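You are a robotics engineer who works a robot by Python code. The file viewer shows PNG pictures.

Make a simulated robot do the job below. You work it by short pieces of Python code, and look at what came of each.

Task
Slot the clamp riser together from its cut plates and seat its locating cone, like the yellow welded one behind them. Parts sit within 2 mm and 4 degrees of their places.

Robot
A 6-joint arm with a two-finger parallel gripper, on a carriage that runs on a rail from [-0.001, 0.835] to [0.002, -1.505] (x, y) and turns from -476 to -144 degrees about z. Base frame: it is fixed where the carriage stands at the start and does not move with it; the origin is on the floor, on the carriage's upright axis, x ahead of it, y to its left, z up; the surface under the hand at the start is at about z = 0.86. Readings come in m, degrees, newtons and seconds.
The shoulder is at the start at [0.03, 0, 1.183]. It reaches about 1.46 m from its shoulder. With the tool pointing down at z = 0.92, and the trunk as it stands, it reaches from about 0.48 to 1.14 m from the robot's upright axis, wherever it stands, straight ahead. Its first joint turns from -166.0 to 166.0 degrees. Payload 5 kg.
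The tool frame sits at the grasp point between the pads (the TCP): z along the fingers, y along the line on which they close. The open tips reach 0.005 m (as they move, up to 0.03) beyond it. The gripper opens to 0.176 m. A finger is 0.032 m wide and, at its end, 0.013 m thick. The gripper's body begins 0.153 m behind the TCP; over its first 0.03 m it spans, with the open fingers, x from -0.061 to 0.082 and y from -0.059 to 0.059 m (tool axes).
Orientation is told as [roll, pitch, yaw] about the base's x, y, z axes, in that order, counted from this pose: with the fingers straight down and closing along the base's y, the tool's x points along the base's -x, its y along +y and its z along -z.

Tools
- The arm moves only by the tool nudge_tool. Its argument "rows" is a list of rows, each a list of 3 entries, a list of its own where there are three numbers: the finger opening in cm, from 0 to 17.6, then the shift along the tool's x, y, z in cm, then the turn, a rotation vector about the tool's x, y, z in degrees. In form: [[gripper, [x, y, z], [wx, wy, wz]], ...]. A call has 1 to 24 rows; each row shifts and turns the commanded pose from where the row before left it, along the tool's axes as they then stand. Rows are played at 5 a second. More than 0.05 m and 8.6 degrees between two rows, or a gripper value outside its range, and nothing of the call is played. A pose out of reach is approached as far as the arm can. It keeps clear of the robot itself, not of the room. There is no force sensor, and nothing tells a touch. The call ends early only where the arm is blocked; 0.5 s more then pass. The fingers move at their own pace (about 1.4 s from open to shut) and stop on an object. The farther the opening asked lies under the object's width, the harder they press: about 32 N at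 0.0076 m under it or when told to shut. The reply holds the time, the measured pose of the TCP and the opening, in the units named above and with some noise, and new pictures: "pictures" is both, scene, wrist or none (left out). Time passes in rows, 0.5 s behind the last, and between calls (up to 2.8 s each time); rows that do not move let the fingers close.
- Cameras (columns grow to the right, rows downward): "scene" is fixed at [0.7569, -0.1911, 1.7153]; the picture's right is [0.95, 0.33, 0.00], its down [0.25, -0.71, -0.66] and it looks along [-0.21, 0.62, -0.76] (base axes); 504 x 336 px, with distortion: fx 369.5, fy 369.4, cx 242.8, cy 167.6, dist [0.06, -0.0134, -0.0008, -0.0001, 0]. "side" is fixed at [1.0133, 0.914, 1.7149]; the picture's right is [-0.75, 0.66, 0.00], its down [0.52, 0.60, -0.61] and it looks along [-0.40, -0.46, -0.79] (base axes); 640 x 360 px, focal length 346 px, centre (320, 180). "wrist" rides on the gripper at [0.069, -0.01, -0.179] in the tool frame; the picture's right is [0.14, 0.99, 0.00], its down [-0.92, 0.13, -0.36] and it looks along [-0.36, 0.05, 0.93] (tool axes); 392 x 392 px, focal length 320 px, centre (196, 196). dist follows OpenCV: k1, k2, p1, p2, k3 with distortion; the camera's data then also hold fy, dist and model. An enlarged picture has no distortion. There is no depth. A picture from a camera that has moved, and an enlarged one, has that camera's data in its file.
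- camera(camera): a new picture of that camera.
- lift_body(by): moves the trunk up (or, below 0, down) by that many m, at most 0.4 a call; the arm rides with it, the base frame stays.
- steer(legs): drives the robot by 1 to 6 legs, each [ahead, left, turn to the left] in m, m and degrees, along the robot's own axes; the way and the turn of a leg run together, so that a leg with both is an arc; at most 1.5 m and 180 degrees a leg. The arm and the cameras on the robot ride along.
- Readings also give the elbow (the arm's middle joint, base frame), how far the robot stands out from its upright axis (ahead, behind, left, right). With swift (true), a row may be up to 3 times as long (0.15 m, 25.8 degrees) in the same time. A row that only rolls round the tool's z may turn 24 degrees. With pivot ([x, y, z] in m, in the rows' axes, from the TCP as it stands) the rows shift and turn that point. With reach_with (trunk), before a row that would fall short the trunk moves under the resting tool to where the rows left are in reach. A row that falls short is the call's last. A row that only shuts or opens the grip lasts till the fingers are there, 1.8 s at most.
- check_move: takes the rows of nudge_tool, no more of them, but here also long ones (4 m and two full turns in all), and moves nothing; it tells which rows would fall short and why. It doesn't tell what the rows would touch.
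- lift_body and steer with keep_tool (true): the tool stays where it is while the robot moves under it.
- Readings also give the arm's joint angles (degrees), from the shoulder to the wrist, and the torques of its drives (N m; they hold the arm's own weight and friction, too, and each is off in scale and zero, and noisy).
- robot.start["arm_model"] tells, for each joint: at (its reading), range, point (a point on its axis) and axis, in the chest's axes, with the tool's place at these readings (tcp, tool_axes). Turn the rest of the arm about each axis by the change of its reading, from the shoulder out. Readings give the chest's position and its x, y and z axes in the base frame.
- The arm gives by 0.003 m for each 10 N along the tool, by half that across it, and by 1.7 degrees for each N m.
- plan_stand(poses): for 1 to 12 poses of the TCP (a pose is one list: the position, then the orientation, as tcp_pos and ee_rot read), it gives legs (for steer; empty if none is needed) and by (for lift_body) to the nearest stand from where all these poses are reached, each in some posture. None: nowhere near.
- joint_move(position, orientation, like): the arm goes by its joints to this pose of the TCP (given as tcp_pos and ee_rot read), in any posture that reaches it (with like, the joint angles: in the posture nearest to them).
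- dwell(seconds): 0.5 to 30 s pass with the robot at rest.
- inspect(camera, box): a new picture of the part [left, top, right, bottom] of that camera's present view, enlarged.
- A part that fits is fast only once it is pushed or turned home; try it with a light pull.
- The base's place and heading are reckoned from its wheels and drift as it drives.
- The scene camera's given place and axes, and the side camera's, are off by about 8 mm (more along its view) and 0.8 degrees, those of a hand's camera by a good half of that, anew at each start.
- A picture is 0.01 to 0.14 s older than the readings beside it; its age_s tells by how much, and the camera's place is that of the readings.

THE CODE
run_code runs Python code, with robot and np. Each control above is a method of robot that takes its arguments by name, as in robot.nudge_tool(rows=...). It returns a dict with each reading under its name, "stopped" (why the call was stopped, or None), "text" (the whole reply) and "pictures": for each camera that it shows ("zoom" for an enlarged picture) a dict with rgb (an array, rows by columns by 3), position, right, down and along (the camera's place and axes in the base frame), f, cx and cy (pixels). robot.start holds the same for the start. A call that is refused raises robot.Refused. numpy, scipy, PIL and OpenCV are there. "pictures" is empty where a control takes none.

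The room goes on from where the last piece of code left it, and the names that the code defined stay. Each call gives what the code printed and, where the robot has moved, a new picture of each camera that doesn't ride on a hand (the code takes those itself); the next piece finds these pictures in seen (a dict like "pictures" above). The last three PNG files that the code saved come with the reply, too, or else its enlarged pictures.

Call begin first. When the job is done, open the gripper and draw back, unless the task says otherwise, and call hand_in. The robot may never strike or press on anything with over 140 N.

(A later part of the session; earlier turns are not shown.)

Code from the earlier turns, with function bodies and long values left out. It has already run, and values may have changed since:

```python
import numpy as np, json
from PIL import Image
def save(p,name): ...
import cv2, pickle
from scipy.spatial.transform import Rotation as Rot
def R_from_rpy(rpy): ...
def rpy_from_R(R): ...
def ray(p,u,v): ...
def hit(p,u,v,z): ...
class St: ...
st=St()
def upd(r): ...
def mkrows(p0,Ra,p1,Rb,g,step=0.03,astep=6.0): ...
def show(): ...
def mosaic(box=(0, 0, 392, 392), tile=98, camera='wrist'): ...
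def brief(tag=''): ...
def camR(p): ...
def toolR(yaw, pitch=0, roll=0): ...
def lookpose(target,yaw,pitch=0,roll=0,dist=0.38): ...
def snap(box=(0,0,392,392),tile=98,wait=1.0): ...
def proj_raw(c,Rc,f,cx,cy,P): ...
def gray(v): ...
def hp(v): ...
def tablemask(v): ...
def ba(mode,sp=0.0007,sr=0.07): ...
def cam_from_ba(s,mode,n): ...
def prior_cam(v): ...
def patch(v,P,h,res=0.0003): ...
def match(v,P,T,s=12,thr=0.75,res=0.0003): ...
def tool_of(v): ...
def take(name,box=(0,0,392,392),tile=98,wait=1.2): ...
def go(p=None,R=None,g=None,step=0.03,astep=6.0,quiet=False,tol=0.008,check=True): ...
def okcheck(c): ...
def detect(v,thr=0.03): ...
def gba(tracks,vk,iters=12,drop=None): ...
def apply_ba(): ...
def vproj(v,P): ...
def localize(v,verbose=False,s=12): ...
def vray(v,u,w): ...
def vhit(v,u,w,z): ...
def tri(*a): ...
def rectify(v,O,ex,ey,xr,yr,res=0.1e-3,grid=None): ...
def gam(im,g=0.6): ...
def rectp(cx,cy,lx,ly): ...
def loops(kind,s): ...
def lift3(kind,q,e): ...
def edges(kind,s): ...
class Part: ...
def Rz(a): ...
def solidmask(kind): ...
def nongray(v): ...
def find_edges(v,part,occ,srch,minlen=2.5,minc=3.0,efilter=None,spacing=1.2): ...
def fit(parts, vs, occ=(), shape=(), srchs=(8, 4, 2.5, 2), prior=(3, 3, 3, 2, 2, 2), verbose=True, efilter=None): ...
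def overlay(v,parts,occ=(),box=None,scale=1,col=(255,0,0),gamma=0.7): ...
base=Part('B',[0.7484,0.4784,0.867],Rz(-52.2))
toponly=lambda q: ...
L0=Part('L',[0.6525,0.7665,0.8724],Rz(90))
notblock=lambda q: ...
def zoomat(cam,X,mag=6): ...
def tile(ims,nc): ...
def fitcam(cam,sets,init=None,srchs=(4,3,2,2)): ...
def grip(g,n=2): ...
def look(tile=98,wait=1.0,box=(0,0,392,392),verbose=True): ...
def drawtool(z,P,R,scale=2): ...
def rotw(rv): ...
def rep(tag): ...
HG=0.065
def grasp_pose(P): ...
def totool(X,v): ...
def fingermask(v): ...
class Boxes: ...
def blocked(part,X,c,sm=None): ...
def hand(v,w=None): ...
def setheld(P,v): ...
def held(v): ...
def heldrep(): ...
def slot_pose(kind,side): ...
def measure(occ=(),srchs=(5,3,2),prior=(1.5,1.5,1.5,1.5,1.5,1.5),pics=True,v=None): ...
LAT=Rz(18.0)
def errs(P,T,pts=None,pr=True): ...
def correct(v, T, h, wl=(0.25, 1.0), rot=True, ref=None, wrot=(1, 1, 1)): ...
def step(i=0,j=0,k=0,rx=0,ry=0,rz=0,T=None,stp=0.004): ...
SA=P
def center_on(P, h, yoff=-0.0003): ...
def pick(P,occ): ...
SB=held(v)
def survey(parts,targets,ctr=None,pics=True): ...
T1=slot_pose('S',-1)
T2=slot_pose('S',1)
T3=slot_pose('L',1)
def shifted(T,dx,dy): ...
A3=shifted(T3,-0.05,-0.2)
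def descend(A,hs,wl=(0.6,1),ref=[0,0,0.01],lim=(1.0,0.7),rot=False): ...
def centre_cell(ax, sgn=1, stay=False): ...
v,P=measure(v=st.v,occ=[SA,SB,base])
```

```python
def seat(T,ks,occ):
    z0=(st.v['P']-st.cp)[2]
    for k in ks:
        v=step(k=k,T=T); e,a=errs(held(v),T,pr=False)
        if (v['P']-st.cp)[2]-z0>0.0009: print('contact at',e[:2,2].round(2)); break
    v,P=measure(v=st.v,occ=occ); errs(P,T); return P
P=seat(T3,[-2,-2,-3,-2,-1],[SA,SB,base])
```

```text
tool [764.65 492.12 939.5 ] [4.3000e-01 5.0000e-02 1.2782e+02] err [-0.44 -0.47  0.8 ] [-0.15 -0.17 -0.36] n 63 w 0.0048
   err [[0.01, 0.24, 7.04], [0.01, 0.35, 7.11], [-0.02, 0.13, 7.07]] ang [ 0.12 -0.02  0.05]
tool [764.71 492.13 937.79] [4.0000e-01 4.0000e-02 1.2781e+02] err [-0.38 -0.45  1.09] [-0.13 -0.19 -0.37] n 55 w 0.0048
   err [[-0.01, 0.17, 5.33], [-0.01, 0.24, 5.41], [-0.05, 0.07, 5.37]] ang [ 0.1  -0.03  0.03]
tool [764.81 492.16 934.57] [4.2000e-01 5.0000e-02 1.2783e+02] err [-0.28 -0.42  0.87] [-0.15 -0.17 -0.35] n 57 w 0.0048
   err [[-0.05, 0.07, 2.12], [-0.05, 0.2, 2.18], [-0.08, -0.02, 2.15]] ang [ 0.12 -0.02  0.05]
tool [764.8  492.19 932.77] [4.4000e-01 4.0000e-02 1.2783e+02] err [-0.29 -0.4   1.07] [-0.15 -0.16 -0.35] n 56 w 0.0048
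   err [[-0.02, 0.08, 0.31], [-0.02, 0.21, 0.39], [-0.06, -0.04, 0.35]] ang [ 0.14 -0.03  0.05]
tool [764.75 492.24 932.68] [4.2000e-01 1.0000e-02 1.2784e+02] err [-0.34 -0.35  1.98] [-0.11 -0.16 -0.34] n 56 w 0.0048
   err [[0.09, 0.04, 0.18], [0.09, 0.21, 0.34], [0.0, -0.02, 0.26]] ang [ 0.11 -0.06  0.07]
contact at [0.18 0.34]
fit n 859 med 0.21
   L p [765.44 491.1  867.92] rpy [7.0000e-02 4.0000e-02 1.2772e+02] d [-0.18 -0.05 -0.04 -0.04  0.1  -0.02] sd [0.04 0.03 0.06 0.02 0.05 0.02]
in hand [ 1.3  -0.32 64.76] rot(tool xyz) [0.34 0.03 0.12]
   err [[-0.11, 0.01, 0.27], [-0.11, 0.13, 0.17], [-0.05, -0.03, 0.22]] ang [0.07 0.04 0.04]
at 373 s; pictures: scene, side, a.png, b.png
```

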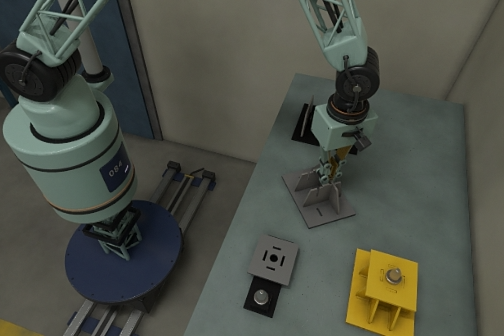

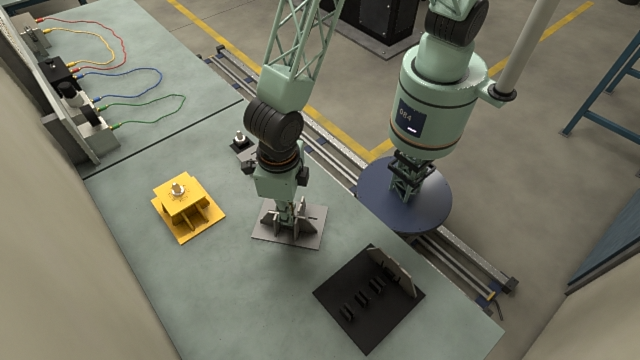

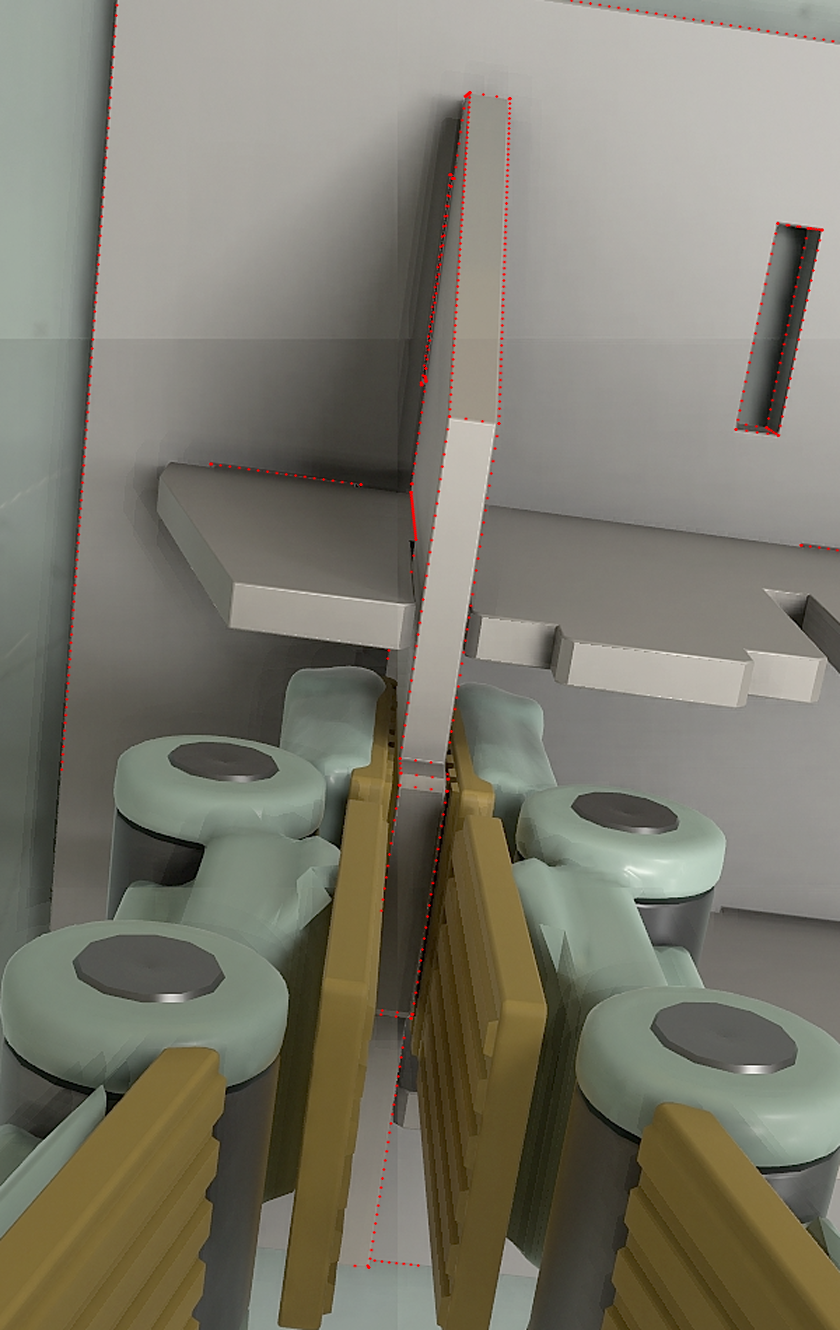

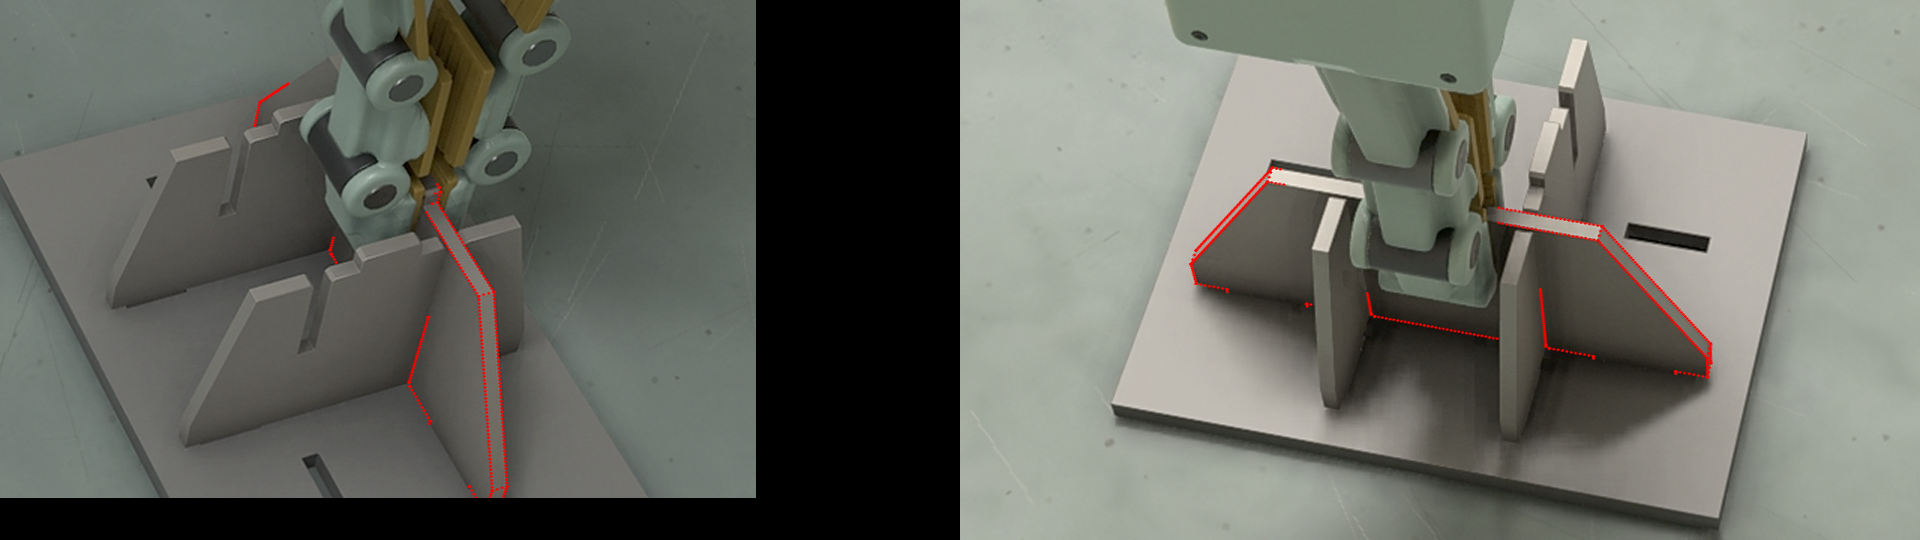

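```python
LA=P
grip(0.9); grip(1.6)
go(st.cp+[0,0,0.05],step=0.008); go(st.cp+[0,0,0.04],step=0.02)
v,b2=survey([SA,SB,LA],[T1,T2,T3],pics=False)
assert np.linalg.norm(b2.p-base.p)<0.001
base.p[:2]=b2.p[:2]; base.R=Rz(Rot.from_matrix(b2.R).as_euler('xyz',degrees=True)[2])
T1=slot_pose('S',-1); T2=slot_pose('S',1); T3=slot_pose('L',1); T4=slot_pose('L',-1)
grip(2.2)
gp=grasp_pose(L0)
go(gp+[0,0,0.10],toolR(90.1)); go(gp+[0,0,0.045],step=0.015)
v=center_on(L0,HG+0.045)
Q=Part('L',L0.p,L0.R); fit([Q],[v],occ=[hand(v)],srchs=(4,2),prior=(1,1,0.05,0.05,0.05,0.5),efilter=notblock)
assert np.linalg.norm(Q.p-L0.p)<0.0006
pick(L0,[])
go(T4.w([0,0,HG+0.115]),toolR(127.68),step=0.02,astep=4)
v,P=measure(occ=[SA,SB,LA]); errs(P,T4)
```

```text
grip 0.9 -> 0.0078
grip 1.6 -> 0.0162
t 377.3 tcp [0.7642, 0.492, 0.981] rot [0.3, 0.1, 127.8] w 0.0162 err mm [-0.9 -0.6  0.3] aerr [-0.11 -0.3  -0.38] q [-7.6, 37.6, 0.0, 107.0, -0.4, 35.6, -120.1] tq [-0.6, -64.6, 4.93, -10.69, 0.25, 0.43, 0.82]
t 378.1 tcp [0.7638, 0.4928, 1.0213] rot [0.2, 0.1, 127.8] w 0.0162 err mm [-1.3  0.2  0.6] aerr [-0.05 -0.38 -0.38] q [-7.6, 35.0, 0.0, 105.9, -0.4, 39.2, -120.1] tq [-0.82, -66.06, 4.78, -11.77, 0.23, 0.43, 0.71]
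tool [ 765.12  492.57 1021.41] [4.1000e-01 8.0000e-02 1.2779e+02] err [ 0.03 -0.01  0.71] [-0.16 -0.2  -0.39] n 116 w 0.0162
fit n 3100 med 0.18
   S p [730.85 500.23 867.85] rpy [ 0.07 -0.15 37.51] d [-0.35  0.07 -0.06  0.07  0.05  0.07] sd [0.06 0.04 0.07 0.04 0.06 0.03]
   S p [765.49 455.6  867.7 ] rpy [ 3.000e-02 -1.200e-01  3.774e+01] d [-0.21  0.11  0.03  0.02 -0.01  0.15] sd [0.04 0.02 0.06 0.03 0.04 0.02]
   L p [765.37 491.15 867.78] rpy [-2.0000e-02  3.0000e-02  1.2774e+02] d [ 0.08  0.03 -0.14 -0.09 -0.01  0.01] sd [0.04 0.02 0.04 0.02 0.05 0.01]
fit n 1521 med 0.21
   B p [747.94 477.87 867.64] rpy [-0.000e+00  1.000e-02 -5.232e+01] d [-0.12 -0.   -0.06 -0.    0.01 -0.  ] sd [0.02 0.01 0.02 0.01 0.01 0.01]
   err [[0.15, 0.43, 0.01], [0.15, 0.12, 0.29], [-0.05, 0.18, 0.15]] ang [ 0.07 -0.15 -0.17]
   err [[0.29, -0.28, -0.11], [0.29, -0.17, 0.11], [0.13, -0.26, 0.0]] ang [ 0.03 -0.12  0.06]
   err [[-0.03, 0.02, 0.12], [-0.03, 0.16, 0.04], [0.01, 0.12, 0.08]] ang [-0.02  0.03  0.06]
grip 2.2 -> 0.0219
t 383.0 tcp [0.6522, 0.7663, 1.0402] rot [0.0, 0.2, 89.9] w 0.0219 err mm [-0.2 -0.   2.5] aerr [-0.2  0.  -0.2] q [-30.9, 32.7, 0.0, 107.7, -0.3, 39.6, -59.1] tq [0.78, -59.16, 5.04, -9.53, -0.38, 0.33, 0.9]
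t 384.2 tcp [0.6518, 0.7674, 0.9843] rot [0.3, -0.1, 89.9] w 0.0219 err mm [-0.6  1.1  1.6] aerr [ 0.1  0.3 -0.2] q [-30.7, 36.4, 0.0, 109.3, 0.4, 34.4, -59.9] tq [-0.76, -64.36, 4.25, -9.26, -0.08, 0.56, 0.86]
tool [652.27 766.17 984.47] [ 0.24 -0.1  90.1 ] err [-0.08 -0.15  1.73] [ 0.1   0.24 -0.  ] n 28 w 0.0219
   off [-0.13 -0.24  1.73] step [ 0.  0. -2.]
tool [652.26 766.06 982.43] [ 0.25 -0.14 90.09] err [-0.1  -0.26  1.69] [ 0.14  0.25 -0.01] n 25 w 0.0219
   off [-0.25 -0.23 -0.31] step [0. 0. 0.]
fit n 359 med 0.23
   L p [652.36 766.28 872.73] rpy [ 0.00e+00 -3.00e-02  9.01e+01] d [-0.07  0.03 -0.01  0.03 -0.01  0.01] sd [0.07 0.02 0.05 0.02 0.04 0.01]
t 388.2 tcp [0.6524, 0.7659, 0.9368] rot [0.3, -0.1, 89.9] w 0.0219 err mm [ 0.  -0.4  1.1] aerr [ 0.1  0.3 -0.2] q [-30.7, 39.8, 0.0, 110.2, 0.4, 30.1, -60.0] tq [-1.01, -66.0, 4.71, -10.16, 0.44, 0.34, 0.62]
tool [652.54 766.27 937.21] [ 0.2  -0.12 90.09] err [ 0.18 -0.05  1.48] [ 0.12  0.2  -0.01] n 21 w 0.0219
   off [-0.05 -0.48 -0.52] step [0. 1. 0.]
tool [652.22 767.2  937.22] [ 0.2  -0.13 90.09] err [ 0.18 -0.07  1.48] [ 0.13  0.2  -0.01] n 21 w 0.0219
   off [ 0.88 -0.17 -0.52] step [0. 0. 0.]
grip 1.0 -> 0.01
grip 0.0 -> 0.0045
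tool [652.24 767.21 937.2 ] [ 0.23 -0.12 90.1 ] err [ 0.19 -0.06  1.46] [ 0.12  0.23 -0.  ] n 20 w 0.0045
fit n 874 med 0.16
   L p [652.32 766.4  872.54] rpy [-1.800e-01 -7.000e-02  9.008e+01] d [ 0.06  0.07 -0.2  -0.15 -0.05 -0.01] sd [0.04 0.02 0.07 0.02 0.05 0.02]
in hand [ 0.95 -0.34 64.65] rot(tool xyz) [0.41 0.05 0.01]
t 396.2 tcp [0.6518, 0.7671, 0.9675] rot [0.2, -0.1, 89.9] w 0.0045 err mm [-0.2 -0.2  1.8] aerr [ 0.1  0.2 -0.2] q [-30.8, 37.6, 0.0, 109.8, 0.3, 32.7, -59.8] tq [0.45, -67.07, 4.38, -10.8, 0.35, 0.44, 0.64]
t 397.7 tcp [0.6525, 0.7674, 1.0456] rot [0.2, -0.1, 89.9] w 0.0045 err mm [ 0.5  0.1 -0.1] aerr [ 0.1  0.2 -0.2] q [-30.8, 32.3, 0.0, 107.5, 0.3, 40.3, -59.8] tq [-0.86, -62.28, 3.88, -13.75, 0.09, 0.18, 0.68]
t 401.3 tcp [0.7294, 0.4646, 1.048] rot [-0.2, -0.2, 127.3] w 0.0045 err mm [-1.1  0.2  0.3] aerr [ 0.28 -0.04 -0.38] q [-5.4, 30.9, 0.0, 110.2, 0.6, 38.8, -122.7] tq [-0.7, -62.69, 3.92, -11.11, 0.92, 0.33, 0.38]
tool [ 729.25  464.51 1048.15] [-1.0000e-01 -5.0000e-02  1.2738e+02] err [-1.28  0.1   0.45] [ 0.1  -0.05 -0.3 ] n 80 w 0.0045
fit n 1056 med 0.27
   L p [730.38 464.02 984.19] rpy [-6.8000e-01  2.0000e-02  1.2728e+02] d [-0.18 -0.15  0.69 -0.16  0.01 -0.08] sd [0.03 0.02 0.04 0.02 0.04 0.02]
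in hand [ 1.13 -0.49 63.96] rot(tool xyz) [0.58 0.06 0.1 ]
   err [[-0.22, 0.78, 116.51], [-0.23, -0.22, 116.47], [-0.19, 1.19, 116.48]] ang [-0.68  0.02 -0.4 ]
at 402 s; pictures: scene, side, a.png, b.png
```

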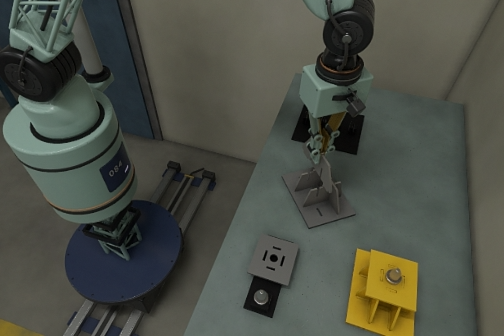

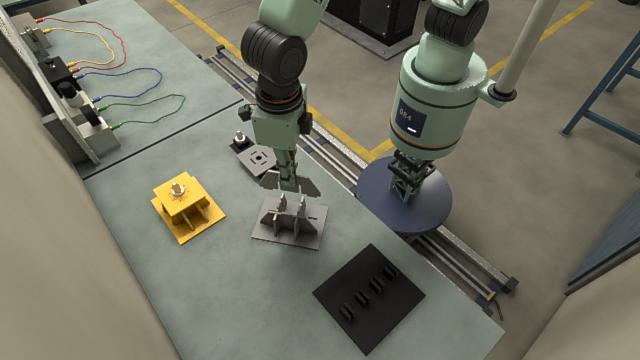

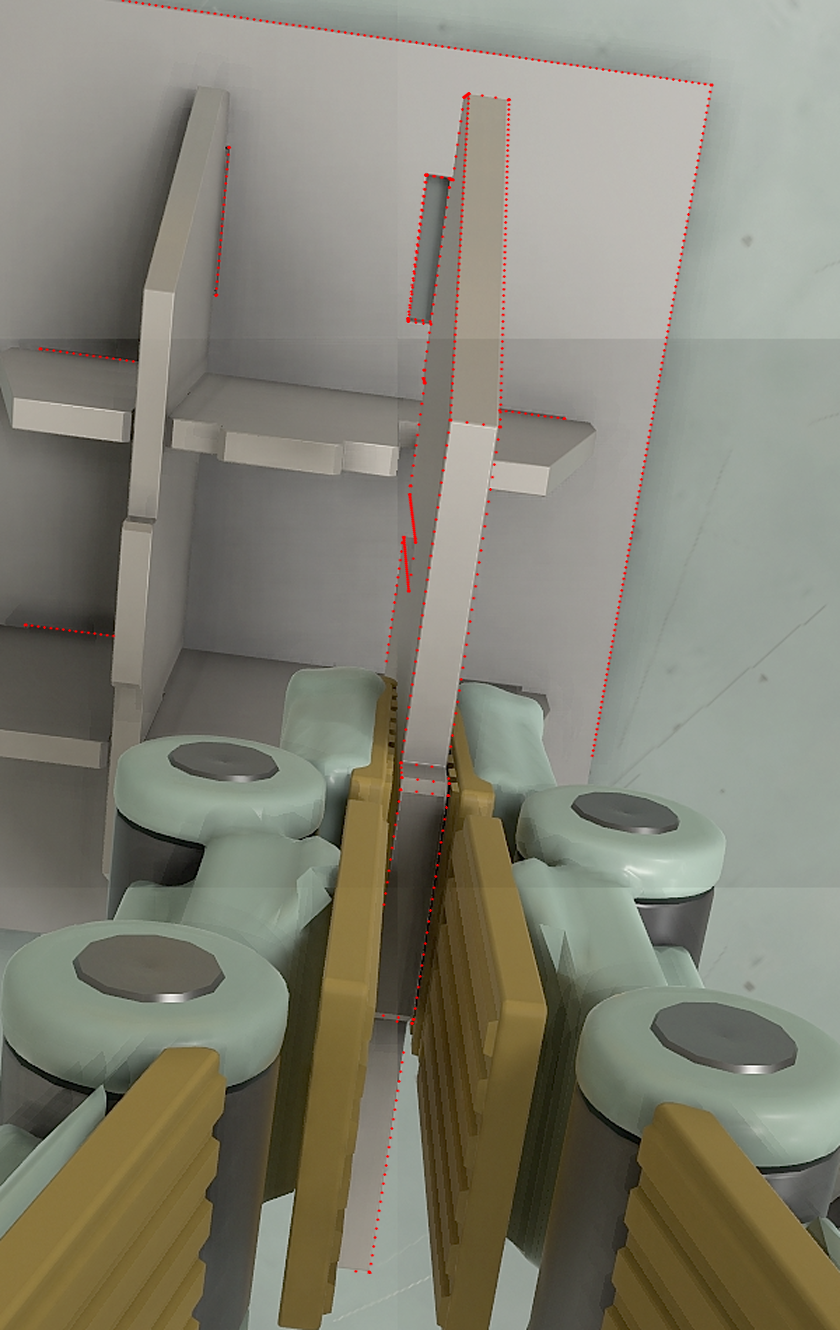

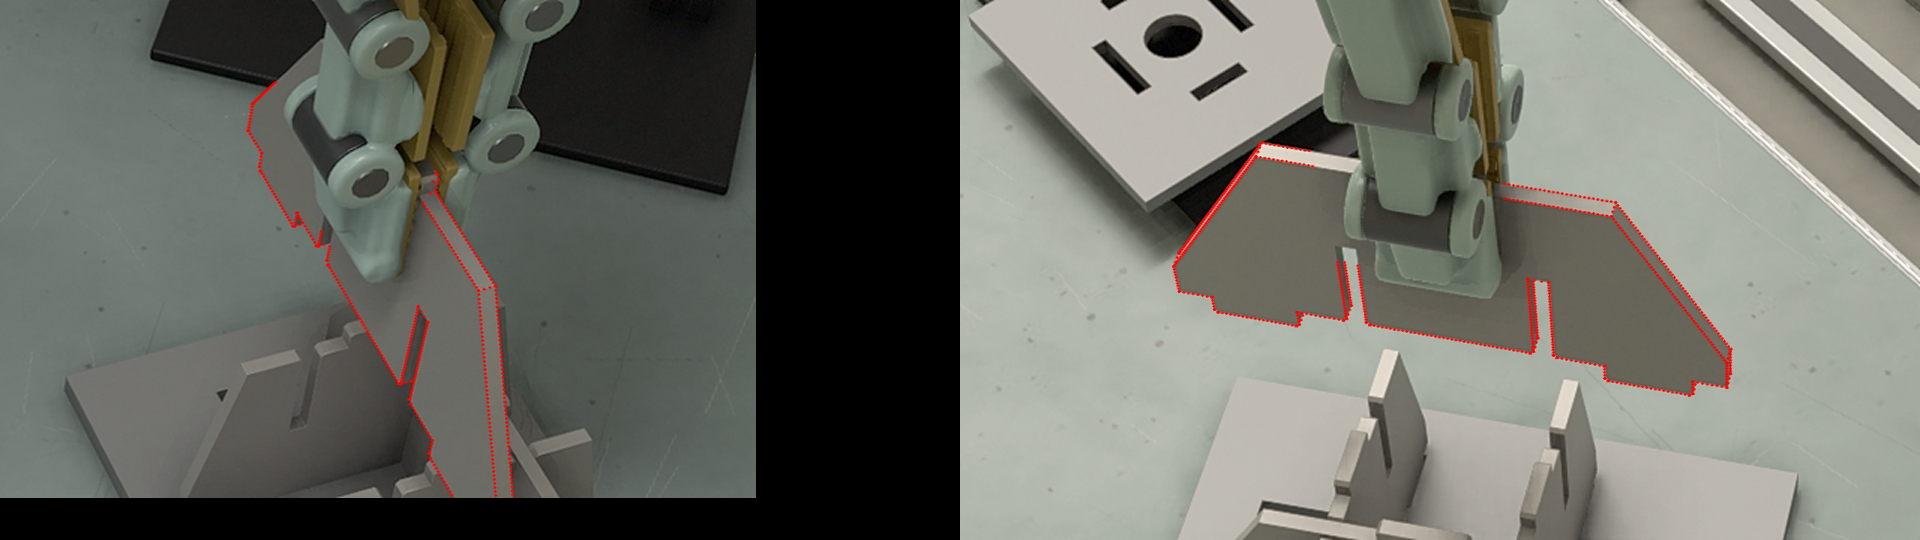

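```python
A4=shifted(T4,0,-0.1)
correct(v,A4,0.092,wl=(0.5,1),ref=[0,0,0.01]); v=look(); errs(held(v),A4)
correct(v,A4,0.082,wl=(0.5,1),ref=[0,0,0.01]); v,P=measure(occ=[SA,SB,LA],pics=False); e,a=errs(P,A4)
if abs(a).max()<0.35:
    descend(A4,[77,73,64,54,45,40,37],lim=(0.9,1.1))
v,P=measure(v=st.v,occ=[SA,SB,LA]); errs(P,A4)
```

```text
step [  1.   0. -24.] turn [0.  0.5 0.5] predict [-0.39  0.08  0.48]
tool [ 730.51  464.72 1024.93] [  0.38  -0.22 127.87] err [-0.97 -0.01  1.23] [ 0.1  -0.04 -0.31] n 70 w 0.0045
   err [[-0.61, -0.28, 93.07], [-0.61, -0.04, 93.47], [-0.83, 0.11, 93.27]] ang [-0.2  -0.16  0.1 ]
   step [  0.   0. -11.] turn [0. 0. 0.] predict [-0.66 -0.1   0.27]
tool [ 730.61  464.63 1013.64] [  0.39  -0.22 127.88] err [-0.87 -0.1   0.94] [ 0.09 -0.03 -0.3 ] n 72 w 0.0045
fit n 1020 med 0.26
   L p [731.16 463.95 949.56] rpy [ -0.2   -0.15 127.79] d [ 0.01  0.03 -0.12 -0.01  0.01  0.01] sd [0.03 0.02 0.04 0.02 0.04 0.02]
in hand [ 1.12 -0.45 64.08] rot(tool xyz) [0.59 0.07 0.08]
   err [[-0.73, -0.28, 81.68], [-0.73, 0.01, 82.05], [-0.93, 0.13, 81.86]] ang [-0.2  -0.15  0.11]
   step [ 0.  1. -5.] turn [0. 0. 0.] predict [ 0.16 -0.41 -0.14]
tool [ 729.65  465.25 1008.48] [  0.39  -0.23 127.88] err [-1.53 -0.43  0.78] [ 0.09 -0.03 -0.3 ] n 68 w 0.0045
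   err [[0.35, 0.11, 76.51], [0.35, 0.39, 76.89], [0.15, 0.51, 76.7]] ang [-0.2  -0.15  0.11]
   step [ 0.  0. -4.] turn [0. 0. 0.] predict [ 0.31  0.31 -0.3 ]
tool [ 729.71  465.29 1004.23] [  0.4   -0.23 127.88] err [-1.46 -0.38  0.53] [ 0.09 -0.02 -0.3 ] n 65 w 0.0045
   err [[0.35, 0.03, 72.26], [0.35, 0.33, 72.65], [0.14, 0.44, 72.45]] ang [-0.19 -0.15  0.12]
   step [ 0.  0. -8.] turn [0. 0. 0.] predict [0.31 0.24 0.45]
tool [730.21 464.79 996.01] [  0.39  -0.23 127.87] err [-0.97 -0.89  0.31] [ 0.1  -0.03 -0.31] n 63 w 0.0045
   err [[-0.35, -0.06, 64.04], [-0.35, 0.22, 64.43], [-0.56, 0.35, 64.23]] ang [-0.2  -0.15  0.11]
   step [  0.   0. -10.] turn [0. 0. 0.] predict [-0.4   0.14  0.23]
tool [729.8  464.6  986.11] [  0.34  -0.22 127.85] err [-1.37 -1.08  0.41] [ 0.12 -0.07 -0.33] n 59 w 0.0045
   err [[-0.26, 0.35, 54.15], [-0.26, 0.57, 54.52], [-0.46, 0.79, 54.33]] ang [-0.25 -0.15  0.09]
   step [ 0.  1. -9.] turn [0. 0. 0.] predict [0.64 0.2  0.33]
tool [729.67 465.49 977.23] [  0.4   -0.22 127.88] err [-1.2  -1.14  0.53] [ 0.08 -0.03 -0.3 ] n 46 w 0.0045
   err [[0.52, -0.05, 45.27], [0.52, 0.24, 45.63], [0.32, 0.35, 45.45]] ang [-0.19 -0.14  0.12]
   step [ 0.  0. -5.] turn [0. 0. 0.] predict [0.48 0.15 0.45]
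tool [729.82 465.97 972.1 ] [  0.39  -0.2  127.88] err [-1.05 -0.66  0.4 ] [ 0.07 -0.04 -0.3 ] n 47 w 0.0045
   err [[0.79, -0.47, 40.15], [0.79, -0.18, 40.48], [0.62, -0.06, 40.31]] ang [-0.19 -0.13  0.12]
   step [ 0. -1. -3.] turn [0. 0. 0.] predict [-0.19  0.07  0.31]
tool [730.24 465.02 969.38] [  0.4   -0.21 127.88] err [-0.93 -0.66  0.68] [ 0.07 -0.03 -0.3 ] n 45 w 0.0045
   err [[-0.21, -0.22, 37.43], [-0.21, 0.07, 37.77], [-0.39, 0.18, 37.6]] ang [-0.19 -0.14  0.11]
fit n 928 med 0.26
   L p [730.77 464.35 905.22] rpy [ -0.18  -0.18 127.79] d [ 0.03  0.01 -0.08  0.01 -0.05  0.  ] sd [0.03 0.03 0.04 0.02 0.04 0.02]
in hand [ 1.09 -0.45 64.16] rot(tool xyz) [0.58 0.03 0.08]
   err [[-0.17, -0.21, 37.29], [-0.18, 0.08, 37.75], [-0.42, 0.17, 37.52]] ang [-0.18 -0.18  0.12]
at 419 s; pictures: scene, side, a.png, b.png
```

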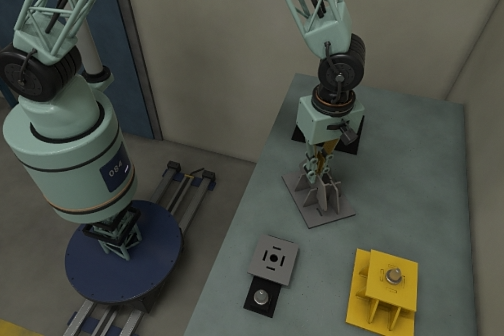

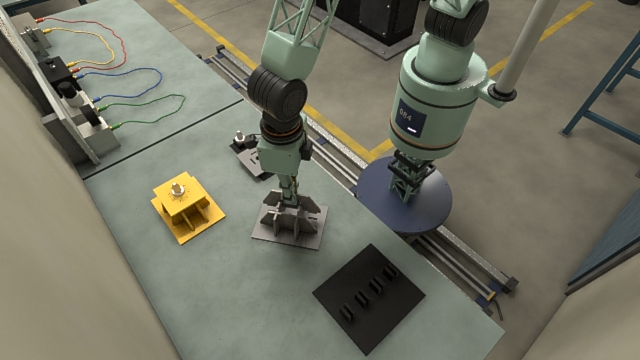

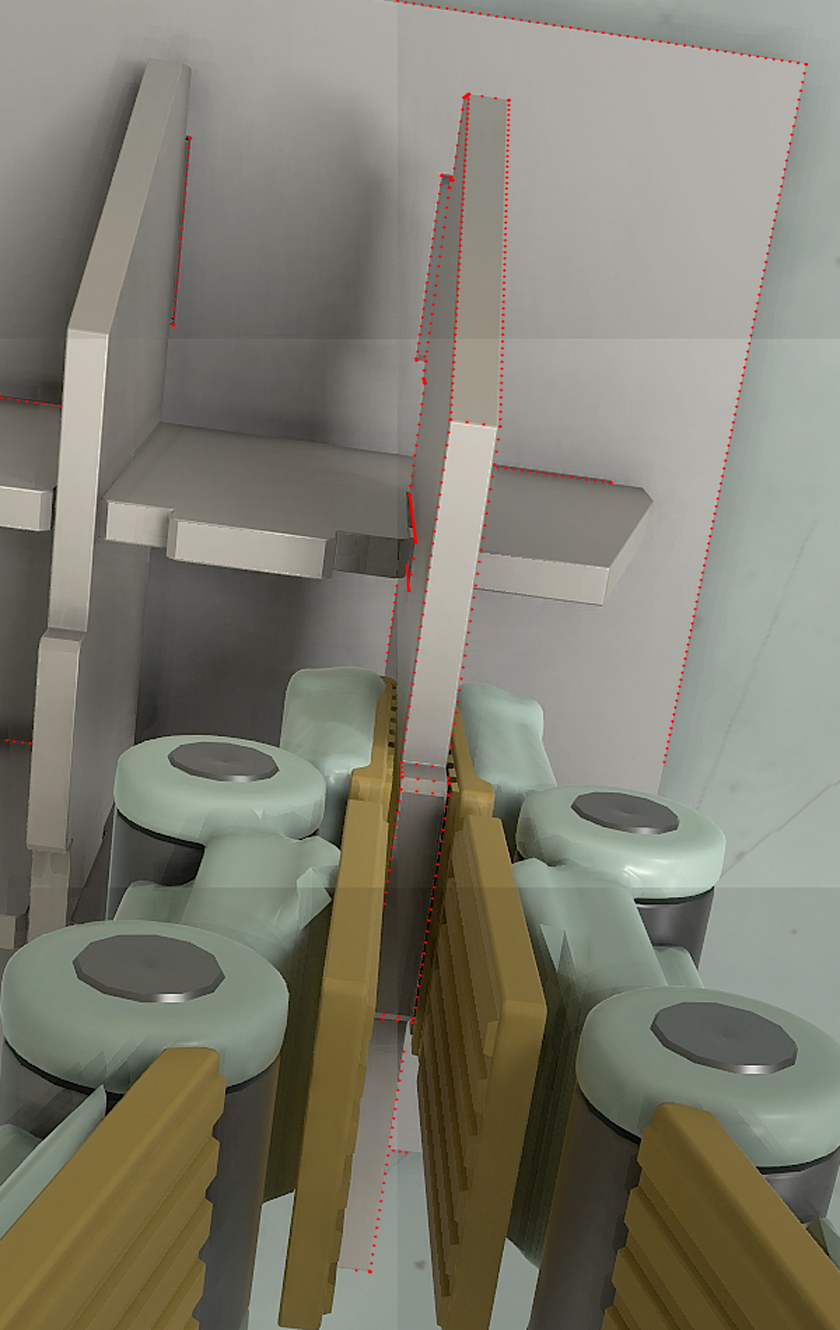

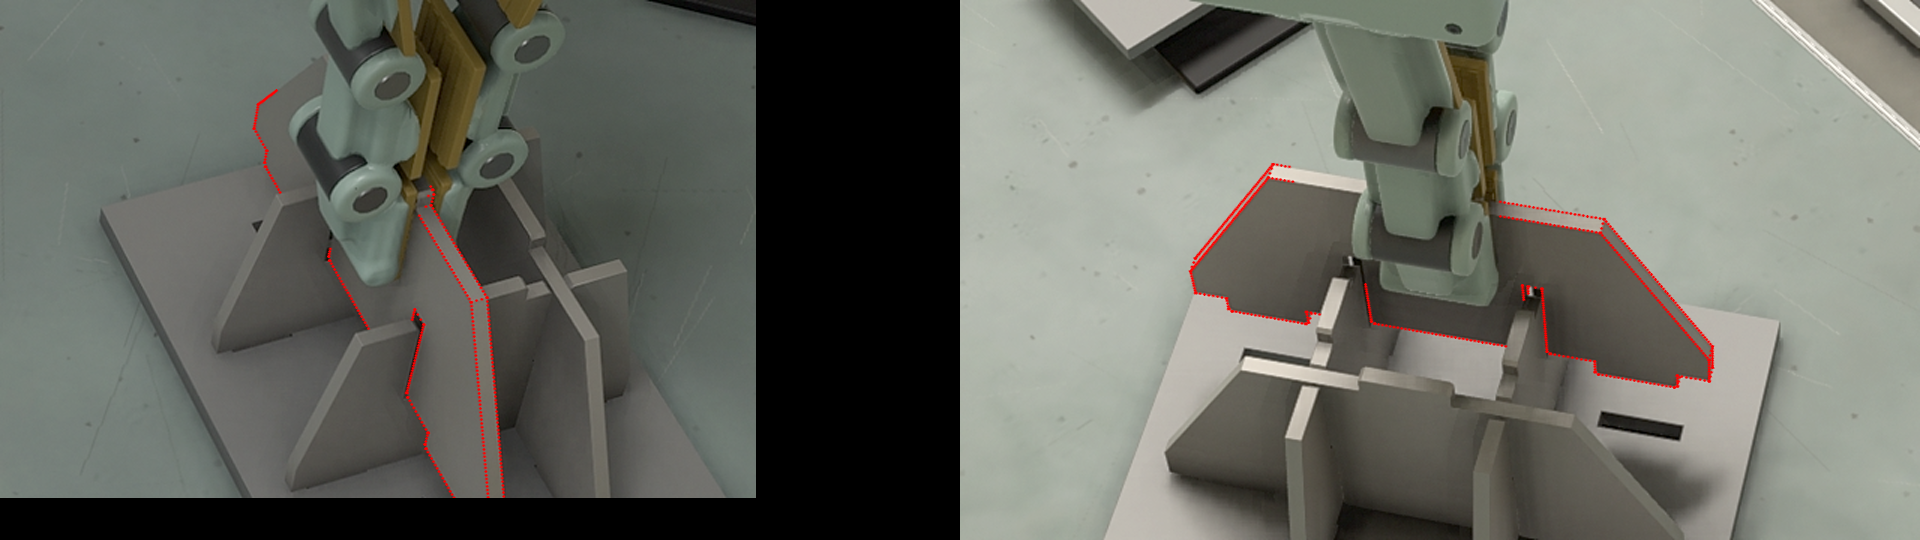

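```python
for k in [-2,-2,-4,-7,-7,-4,-2]:
    v=step(k=k,T=T4); e,a=errs(held(v),T4,pr=False)
    if (v['P']-st.cp)[2]>0.002: print('halt'); break
v,P=measure(v=st.v,occ=[SA,SB,LA,base]); errs(P,T4)
```

```text
tool [730.33 465.01 967.13] [  0.4   -0.22 127.88] err [-0.84 -0.67  0.43] [ 0.08 -0.02 -0.3 ] n 46 w 0.0045
   err [[-0.23, -0.37, 35.03], [-0.23, -0.08, 35.51], [-0.49, 0.02, 35.27]] ang [-0.18 -0.19  0.12]
tool [730.36 465.01 965.46] [  0.4   -0.23 127.88] err [-0.81 -0.67  0.76] [ 0.09 -0.02 -0.3 ] n 45 w 0.0045
   err [[-0.24, -0.4, 33.35], [-0.24, -0.11, 33.85], [-0.51, -0.01, 33.6]] ang [-0.18 -0.2   0.12]
tool [730.36 465.03 961.36] [  0.4   -0.22 127.88] err [-0.82 -0.65  0.66] [ 0.09 -0.03 -0.3 ] n 47 w 0.0045
   err [[-0.22, -0.41, 29.25], [-0.22, -0.12, 29.74], [-0.49, -0.02, 29.5]] ang [-0.18 -0.19  0.12]
tool [729.85 464.84 954.57] [  0.4   -0.22 127.88] err [-1.32 -0.84  0.87] [ 0.08 -0.02 -0.3 ] n 46 w 0.0045
   err [[-0.07, 0.11, 22.47], [-0.07, 0.41, 22.95], [-0.33, 0.49, 22.71]] ang [-0.18 -0.19  0.12]
tool [729.95 464.87 947.  ] [  0.42  -0.21 127.88] err [-1.22 -0.81  0.3 ] [ 0.06 -0.01 -0.3 ] n 38 w 0.0045
   err [[-0.12, 0.03, 14.9], [-0.12, 0.33, 15.36], [-0.36, 0.4, 15.13]] ang [-0.16 -0.18  0.12]
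tool [729.61 464.79 942.8 ] [  0.42  -0.22 127.88] err [-1.56 -0.89  0.1 ] [ 0.07 -0.01 -0.3 ] n 33 w 0.0045
   err [[0.04, 0.34, 10.7], [0.04, 0.65, 11.18], [-0.22, 0.71, 10.94]] ang [-0.16 -0.19  0.12]
tool [729.66 464.82 941.57] [  0.41  -0.22 127.88] err [-1.51 -0.86  0.87] [ 0.07 -0.02 -0.3 ] n 32 w 0.0045
   err [[0.02, 0.29, 9.47], [0.02, 0.58, 9.94], [-0.23, 0.66, 9.7]] ang [-0.17 -0.19  0.12]
fit n 876 med 0.21
   L p [730.13 464.16 877.27] rpy [-7.0000e-02 -2.0000e-01  1.2777e+02] d [ 0.05  0.02 -0.13  0.1  -0.02 -0.02] sd [0.04 0.03 0.05 0.02 0.05 0.02]
in hand [ 1.04 -0.43 64.29] rot(tool xyz) [0.49 0.01 0.11]
   err [[0.07, 0.35, 9.32], [0.07, 0.59, 9.83], [-0.2, 0.57, 9.57]] ang [-0.07 -0.2   0.09]
at 430 s; pictures: scene, side, a.png, b.png
```

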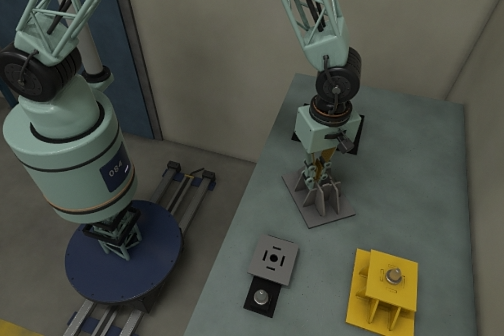

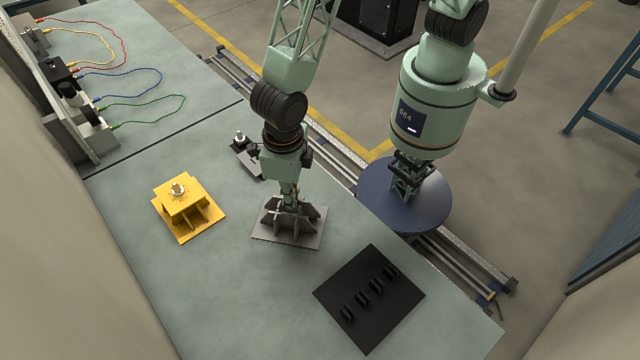

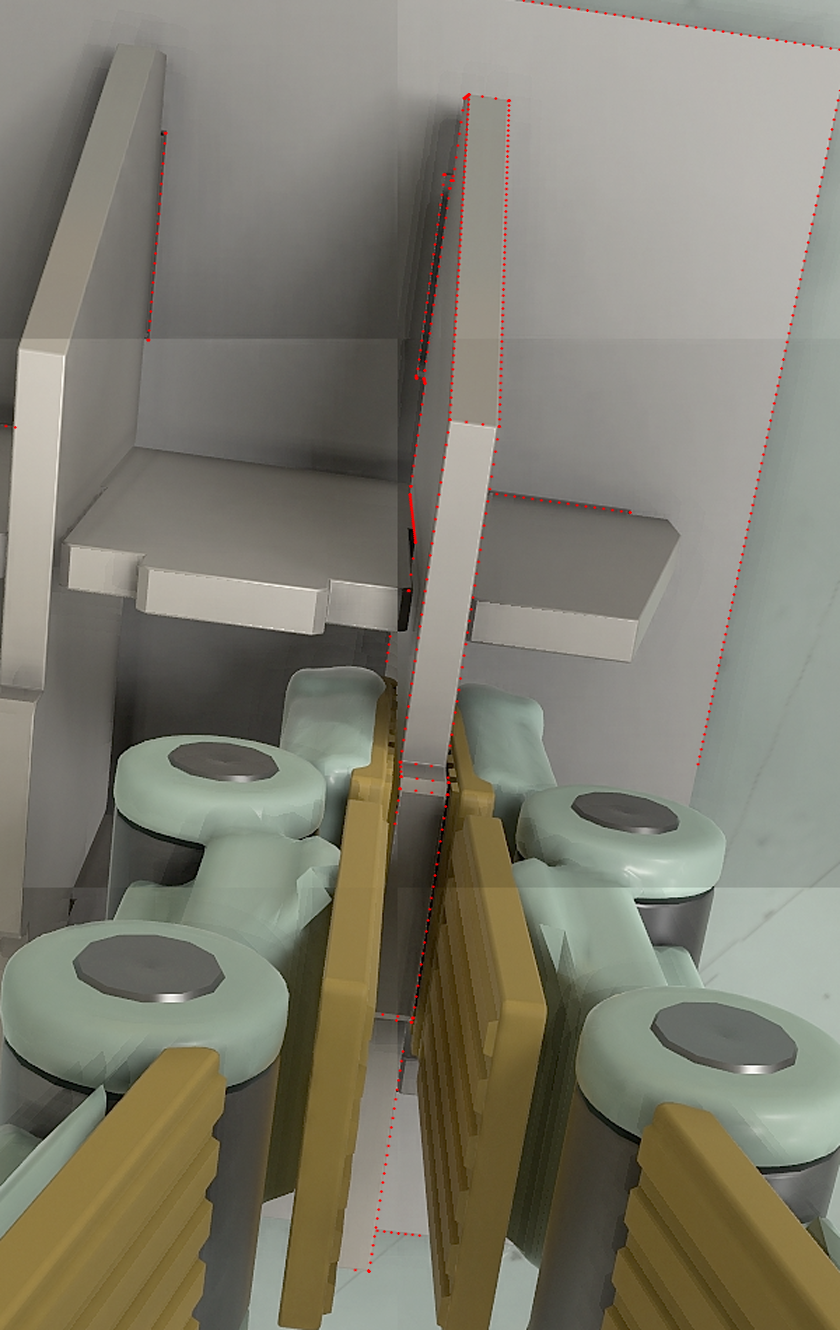

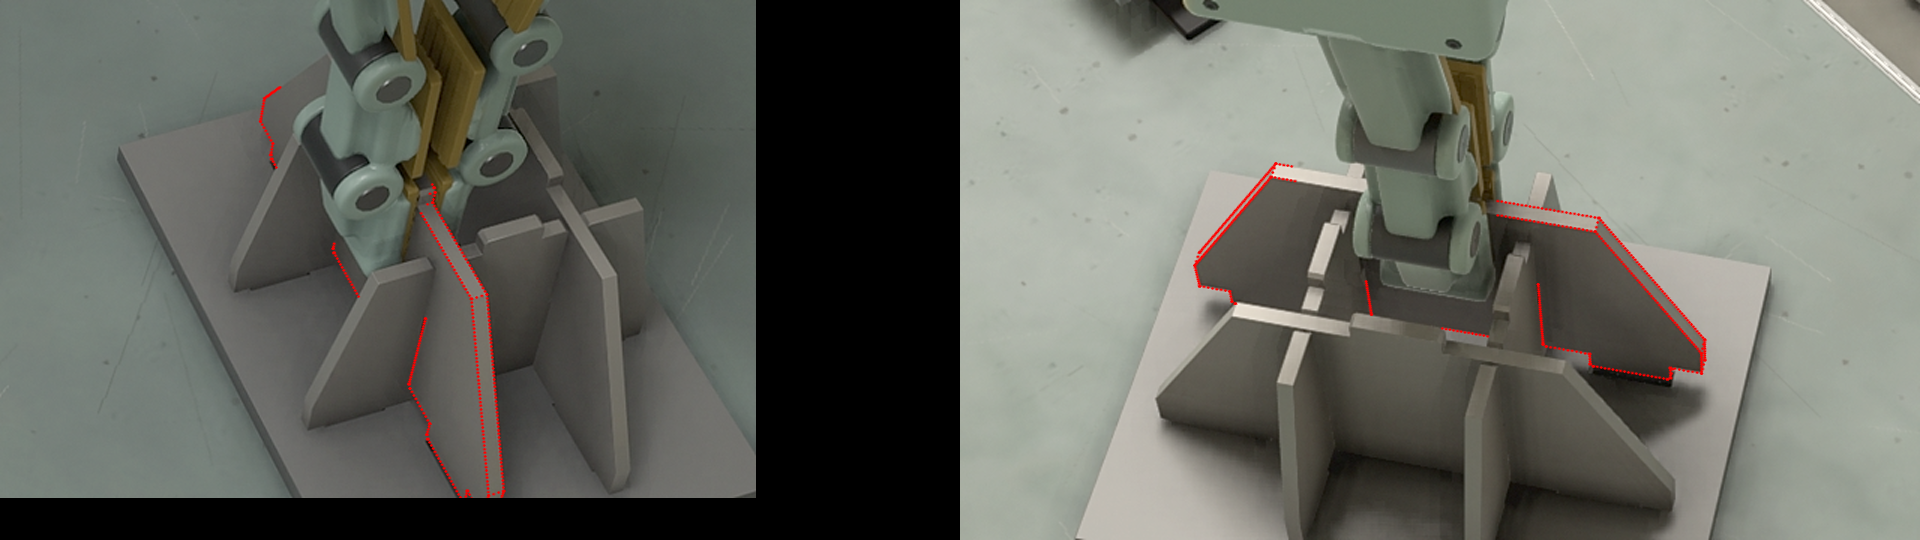

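```python
v=step(i=1,ry=0.5,k=-1,T=T4)
v,P=measure(v=v,occ=[SA,SB,LA,base],pics=False); e,a=errs(P,T4)
if abs(e[:2,1]).max()<0.42 and abs(e[:2,0]).max()<0.9:
    P=seat(T4,[-2,-2,-2,-2,-1,-1],[SA,SB,LA,base])
else: Image.fromarray(tile([gam(z['rgb'],0.8) for z in st.z],2)).save('b.png')
```

```text
tool [730.71 465.15 940.37] [  0.89  -0.38 127.87] err [-1.41 -0.84  0.67] [ 0.06 -0.01 -0.3 ] n 38 w 0.0045
   err [[-0.11, -0.08, 7.91], [-0.11, 0.15, 8.83], [-0.6, -0.52, 8.37]] ang [ 0.41 -0.37  0.09]
fit n 874 med 0.22
   L p [730.66 464.31 876.07] rpy [  0.39  -0.36 127.76] d [-0.01 -0.02 -0.   -0.02  0.01 -0.01] sd [0.04 0.03 0.05 0.02 0.05 0.02]
in hand [ 1.05 -0.45 64.29] rot(tool xyz) [0.5  0.02 0.11]
   err [[-0.12, -0.1, 7.92], [-0.12, 0.12, 8.82], [-0.59, -0.51, 8.37]] ang [ 0.39 -0.36  0.09]
tool [730.75 465.13 938.16] [  0.89  -0.38 127.87] err [-1.38 -0.85  0.46] [ 0.06 -0.02 -0.31] n 40 w 0.0045
   err [[-0.15, -0.12, 5.72], [-0.15, 0.09, 6.61], [-0.63, -0.53, 6.16]] ang [ 0.39 -0.36  0.08]
tool [730.78 465.12 935.91] [  0.9   -0.39 127.86] err [-1.35 -0.87  0.21] [ 0.06 -0.   -0.32] n 41 w 0.0045
   err [[-0.16, -0.11, 3.46], [-0.17, 0.07, 4.38], [-0.66, -0.55, 3.92]] ang [ 0.4  -0.37  0.07]
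tool [730.79 465.08 934.23] [  0.89  -0.39 127.86] err [-1.33 -0.91  0.53] [ 0.07 -0.01 -0.31] n 43 w 0.0045
   err [[-0.2, -0.11, 1.77], [-0.21, 0.07, 2.69], [-0.7, -0.54, 2.23]] ang [ 0.39 -0.37  0.08]
tool [730.85 465.14 932.22] [  0.89  -0.29 127.88] err [-1.27 -0.85  0.52] [-0.01 -0.07 -0.29] n 41 w 0.0045
   err [[-0.32, -0.21, -0.11], [-0.33, 0.03, 0.56], [-0.68, -0.62, 0.22]] ang [ 0.39 -0.26  0.09]
tool [730.82 465.14 932.16] [  0.9   -0.35 127.88] err [-1.3  -0.85  1.46] [ 0.03 -0.03 -0.3 ] n 37 w 0.0045
   err [[-0.23, -0.18, -0.24], [-0.23, 0.05, 0.58], [-0.67, -0.6, 0.17]] ang [ 0.39 -0.33  0.09]
tool [730.74 465.15 932.09] [  0.87  -0.31 127.87] err [-1.38 -0.84  2.39] [ 0.02 -0.08 -0.31] n 42 w 0.0045
   err [[-0.22, -0.15, -0.26], [-0.22, 0.05, 0.46], [-0.6, -0.54, 0.1]] ang [ 0.36 -0.28  0.08]
contact at [-0.26  0.46]
fit n 773 med 0.18
   L p [730.96 464.21 867.8 ] rpy [ 1.7000e-01 -1.0000e-02  1.2775e+02] d [-0.17 -0.12  0.01 -0.2   0.28 -0.  ] sd [0.04 0.03 0.06 0.02 0.05 0.02]
in hand [ 1.22 -0.57 64.28] rot(tool xyz) [0.7  0.3  0.11]
   err [[-0.43, -0.29, 0.09], [-0.43, -0.1, 0.11], [-0.44, -0.42, 0.1]] ang [ 0.17 -0.01  0.08]
at 440 s; pictures: scene, side, a.png, b.png
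```

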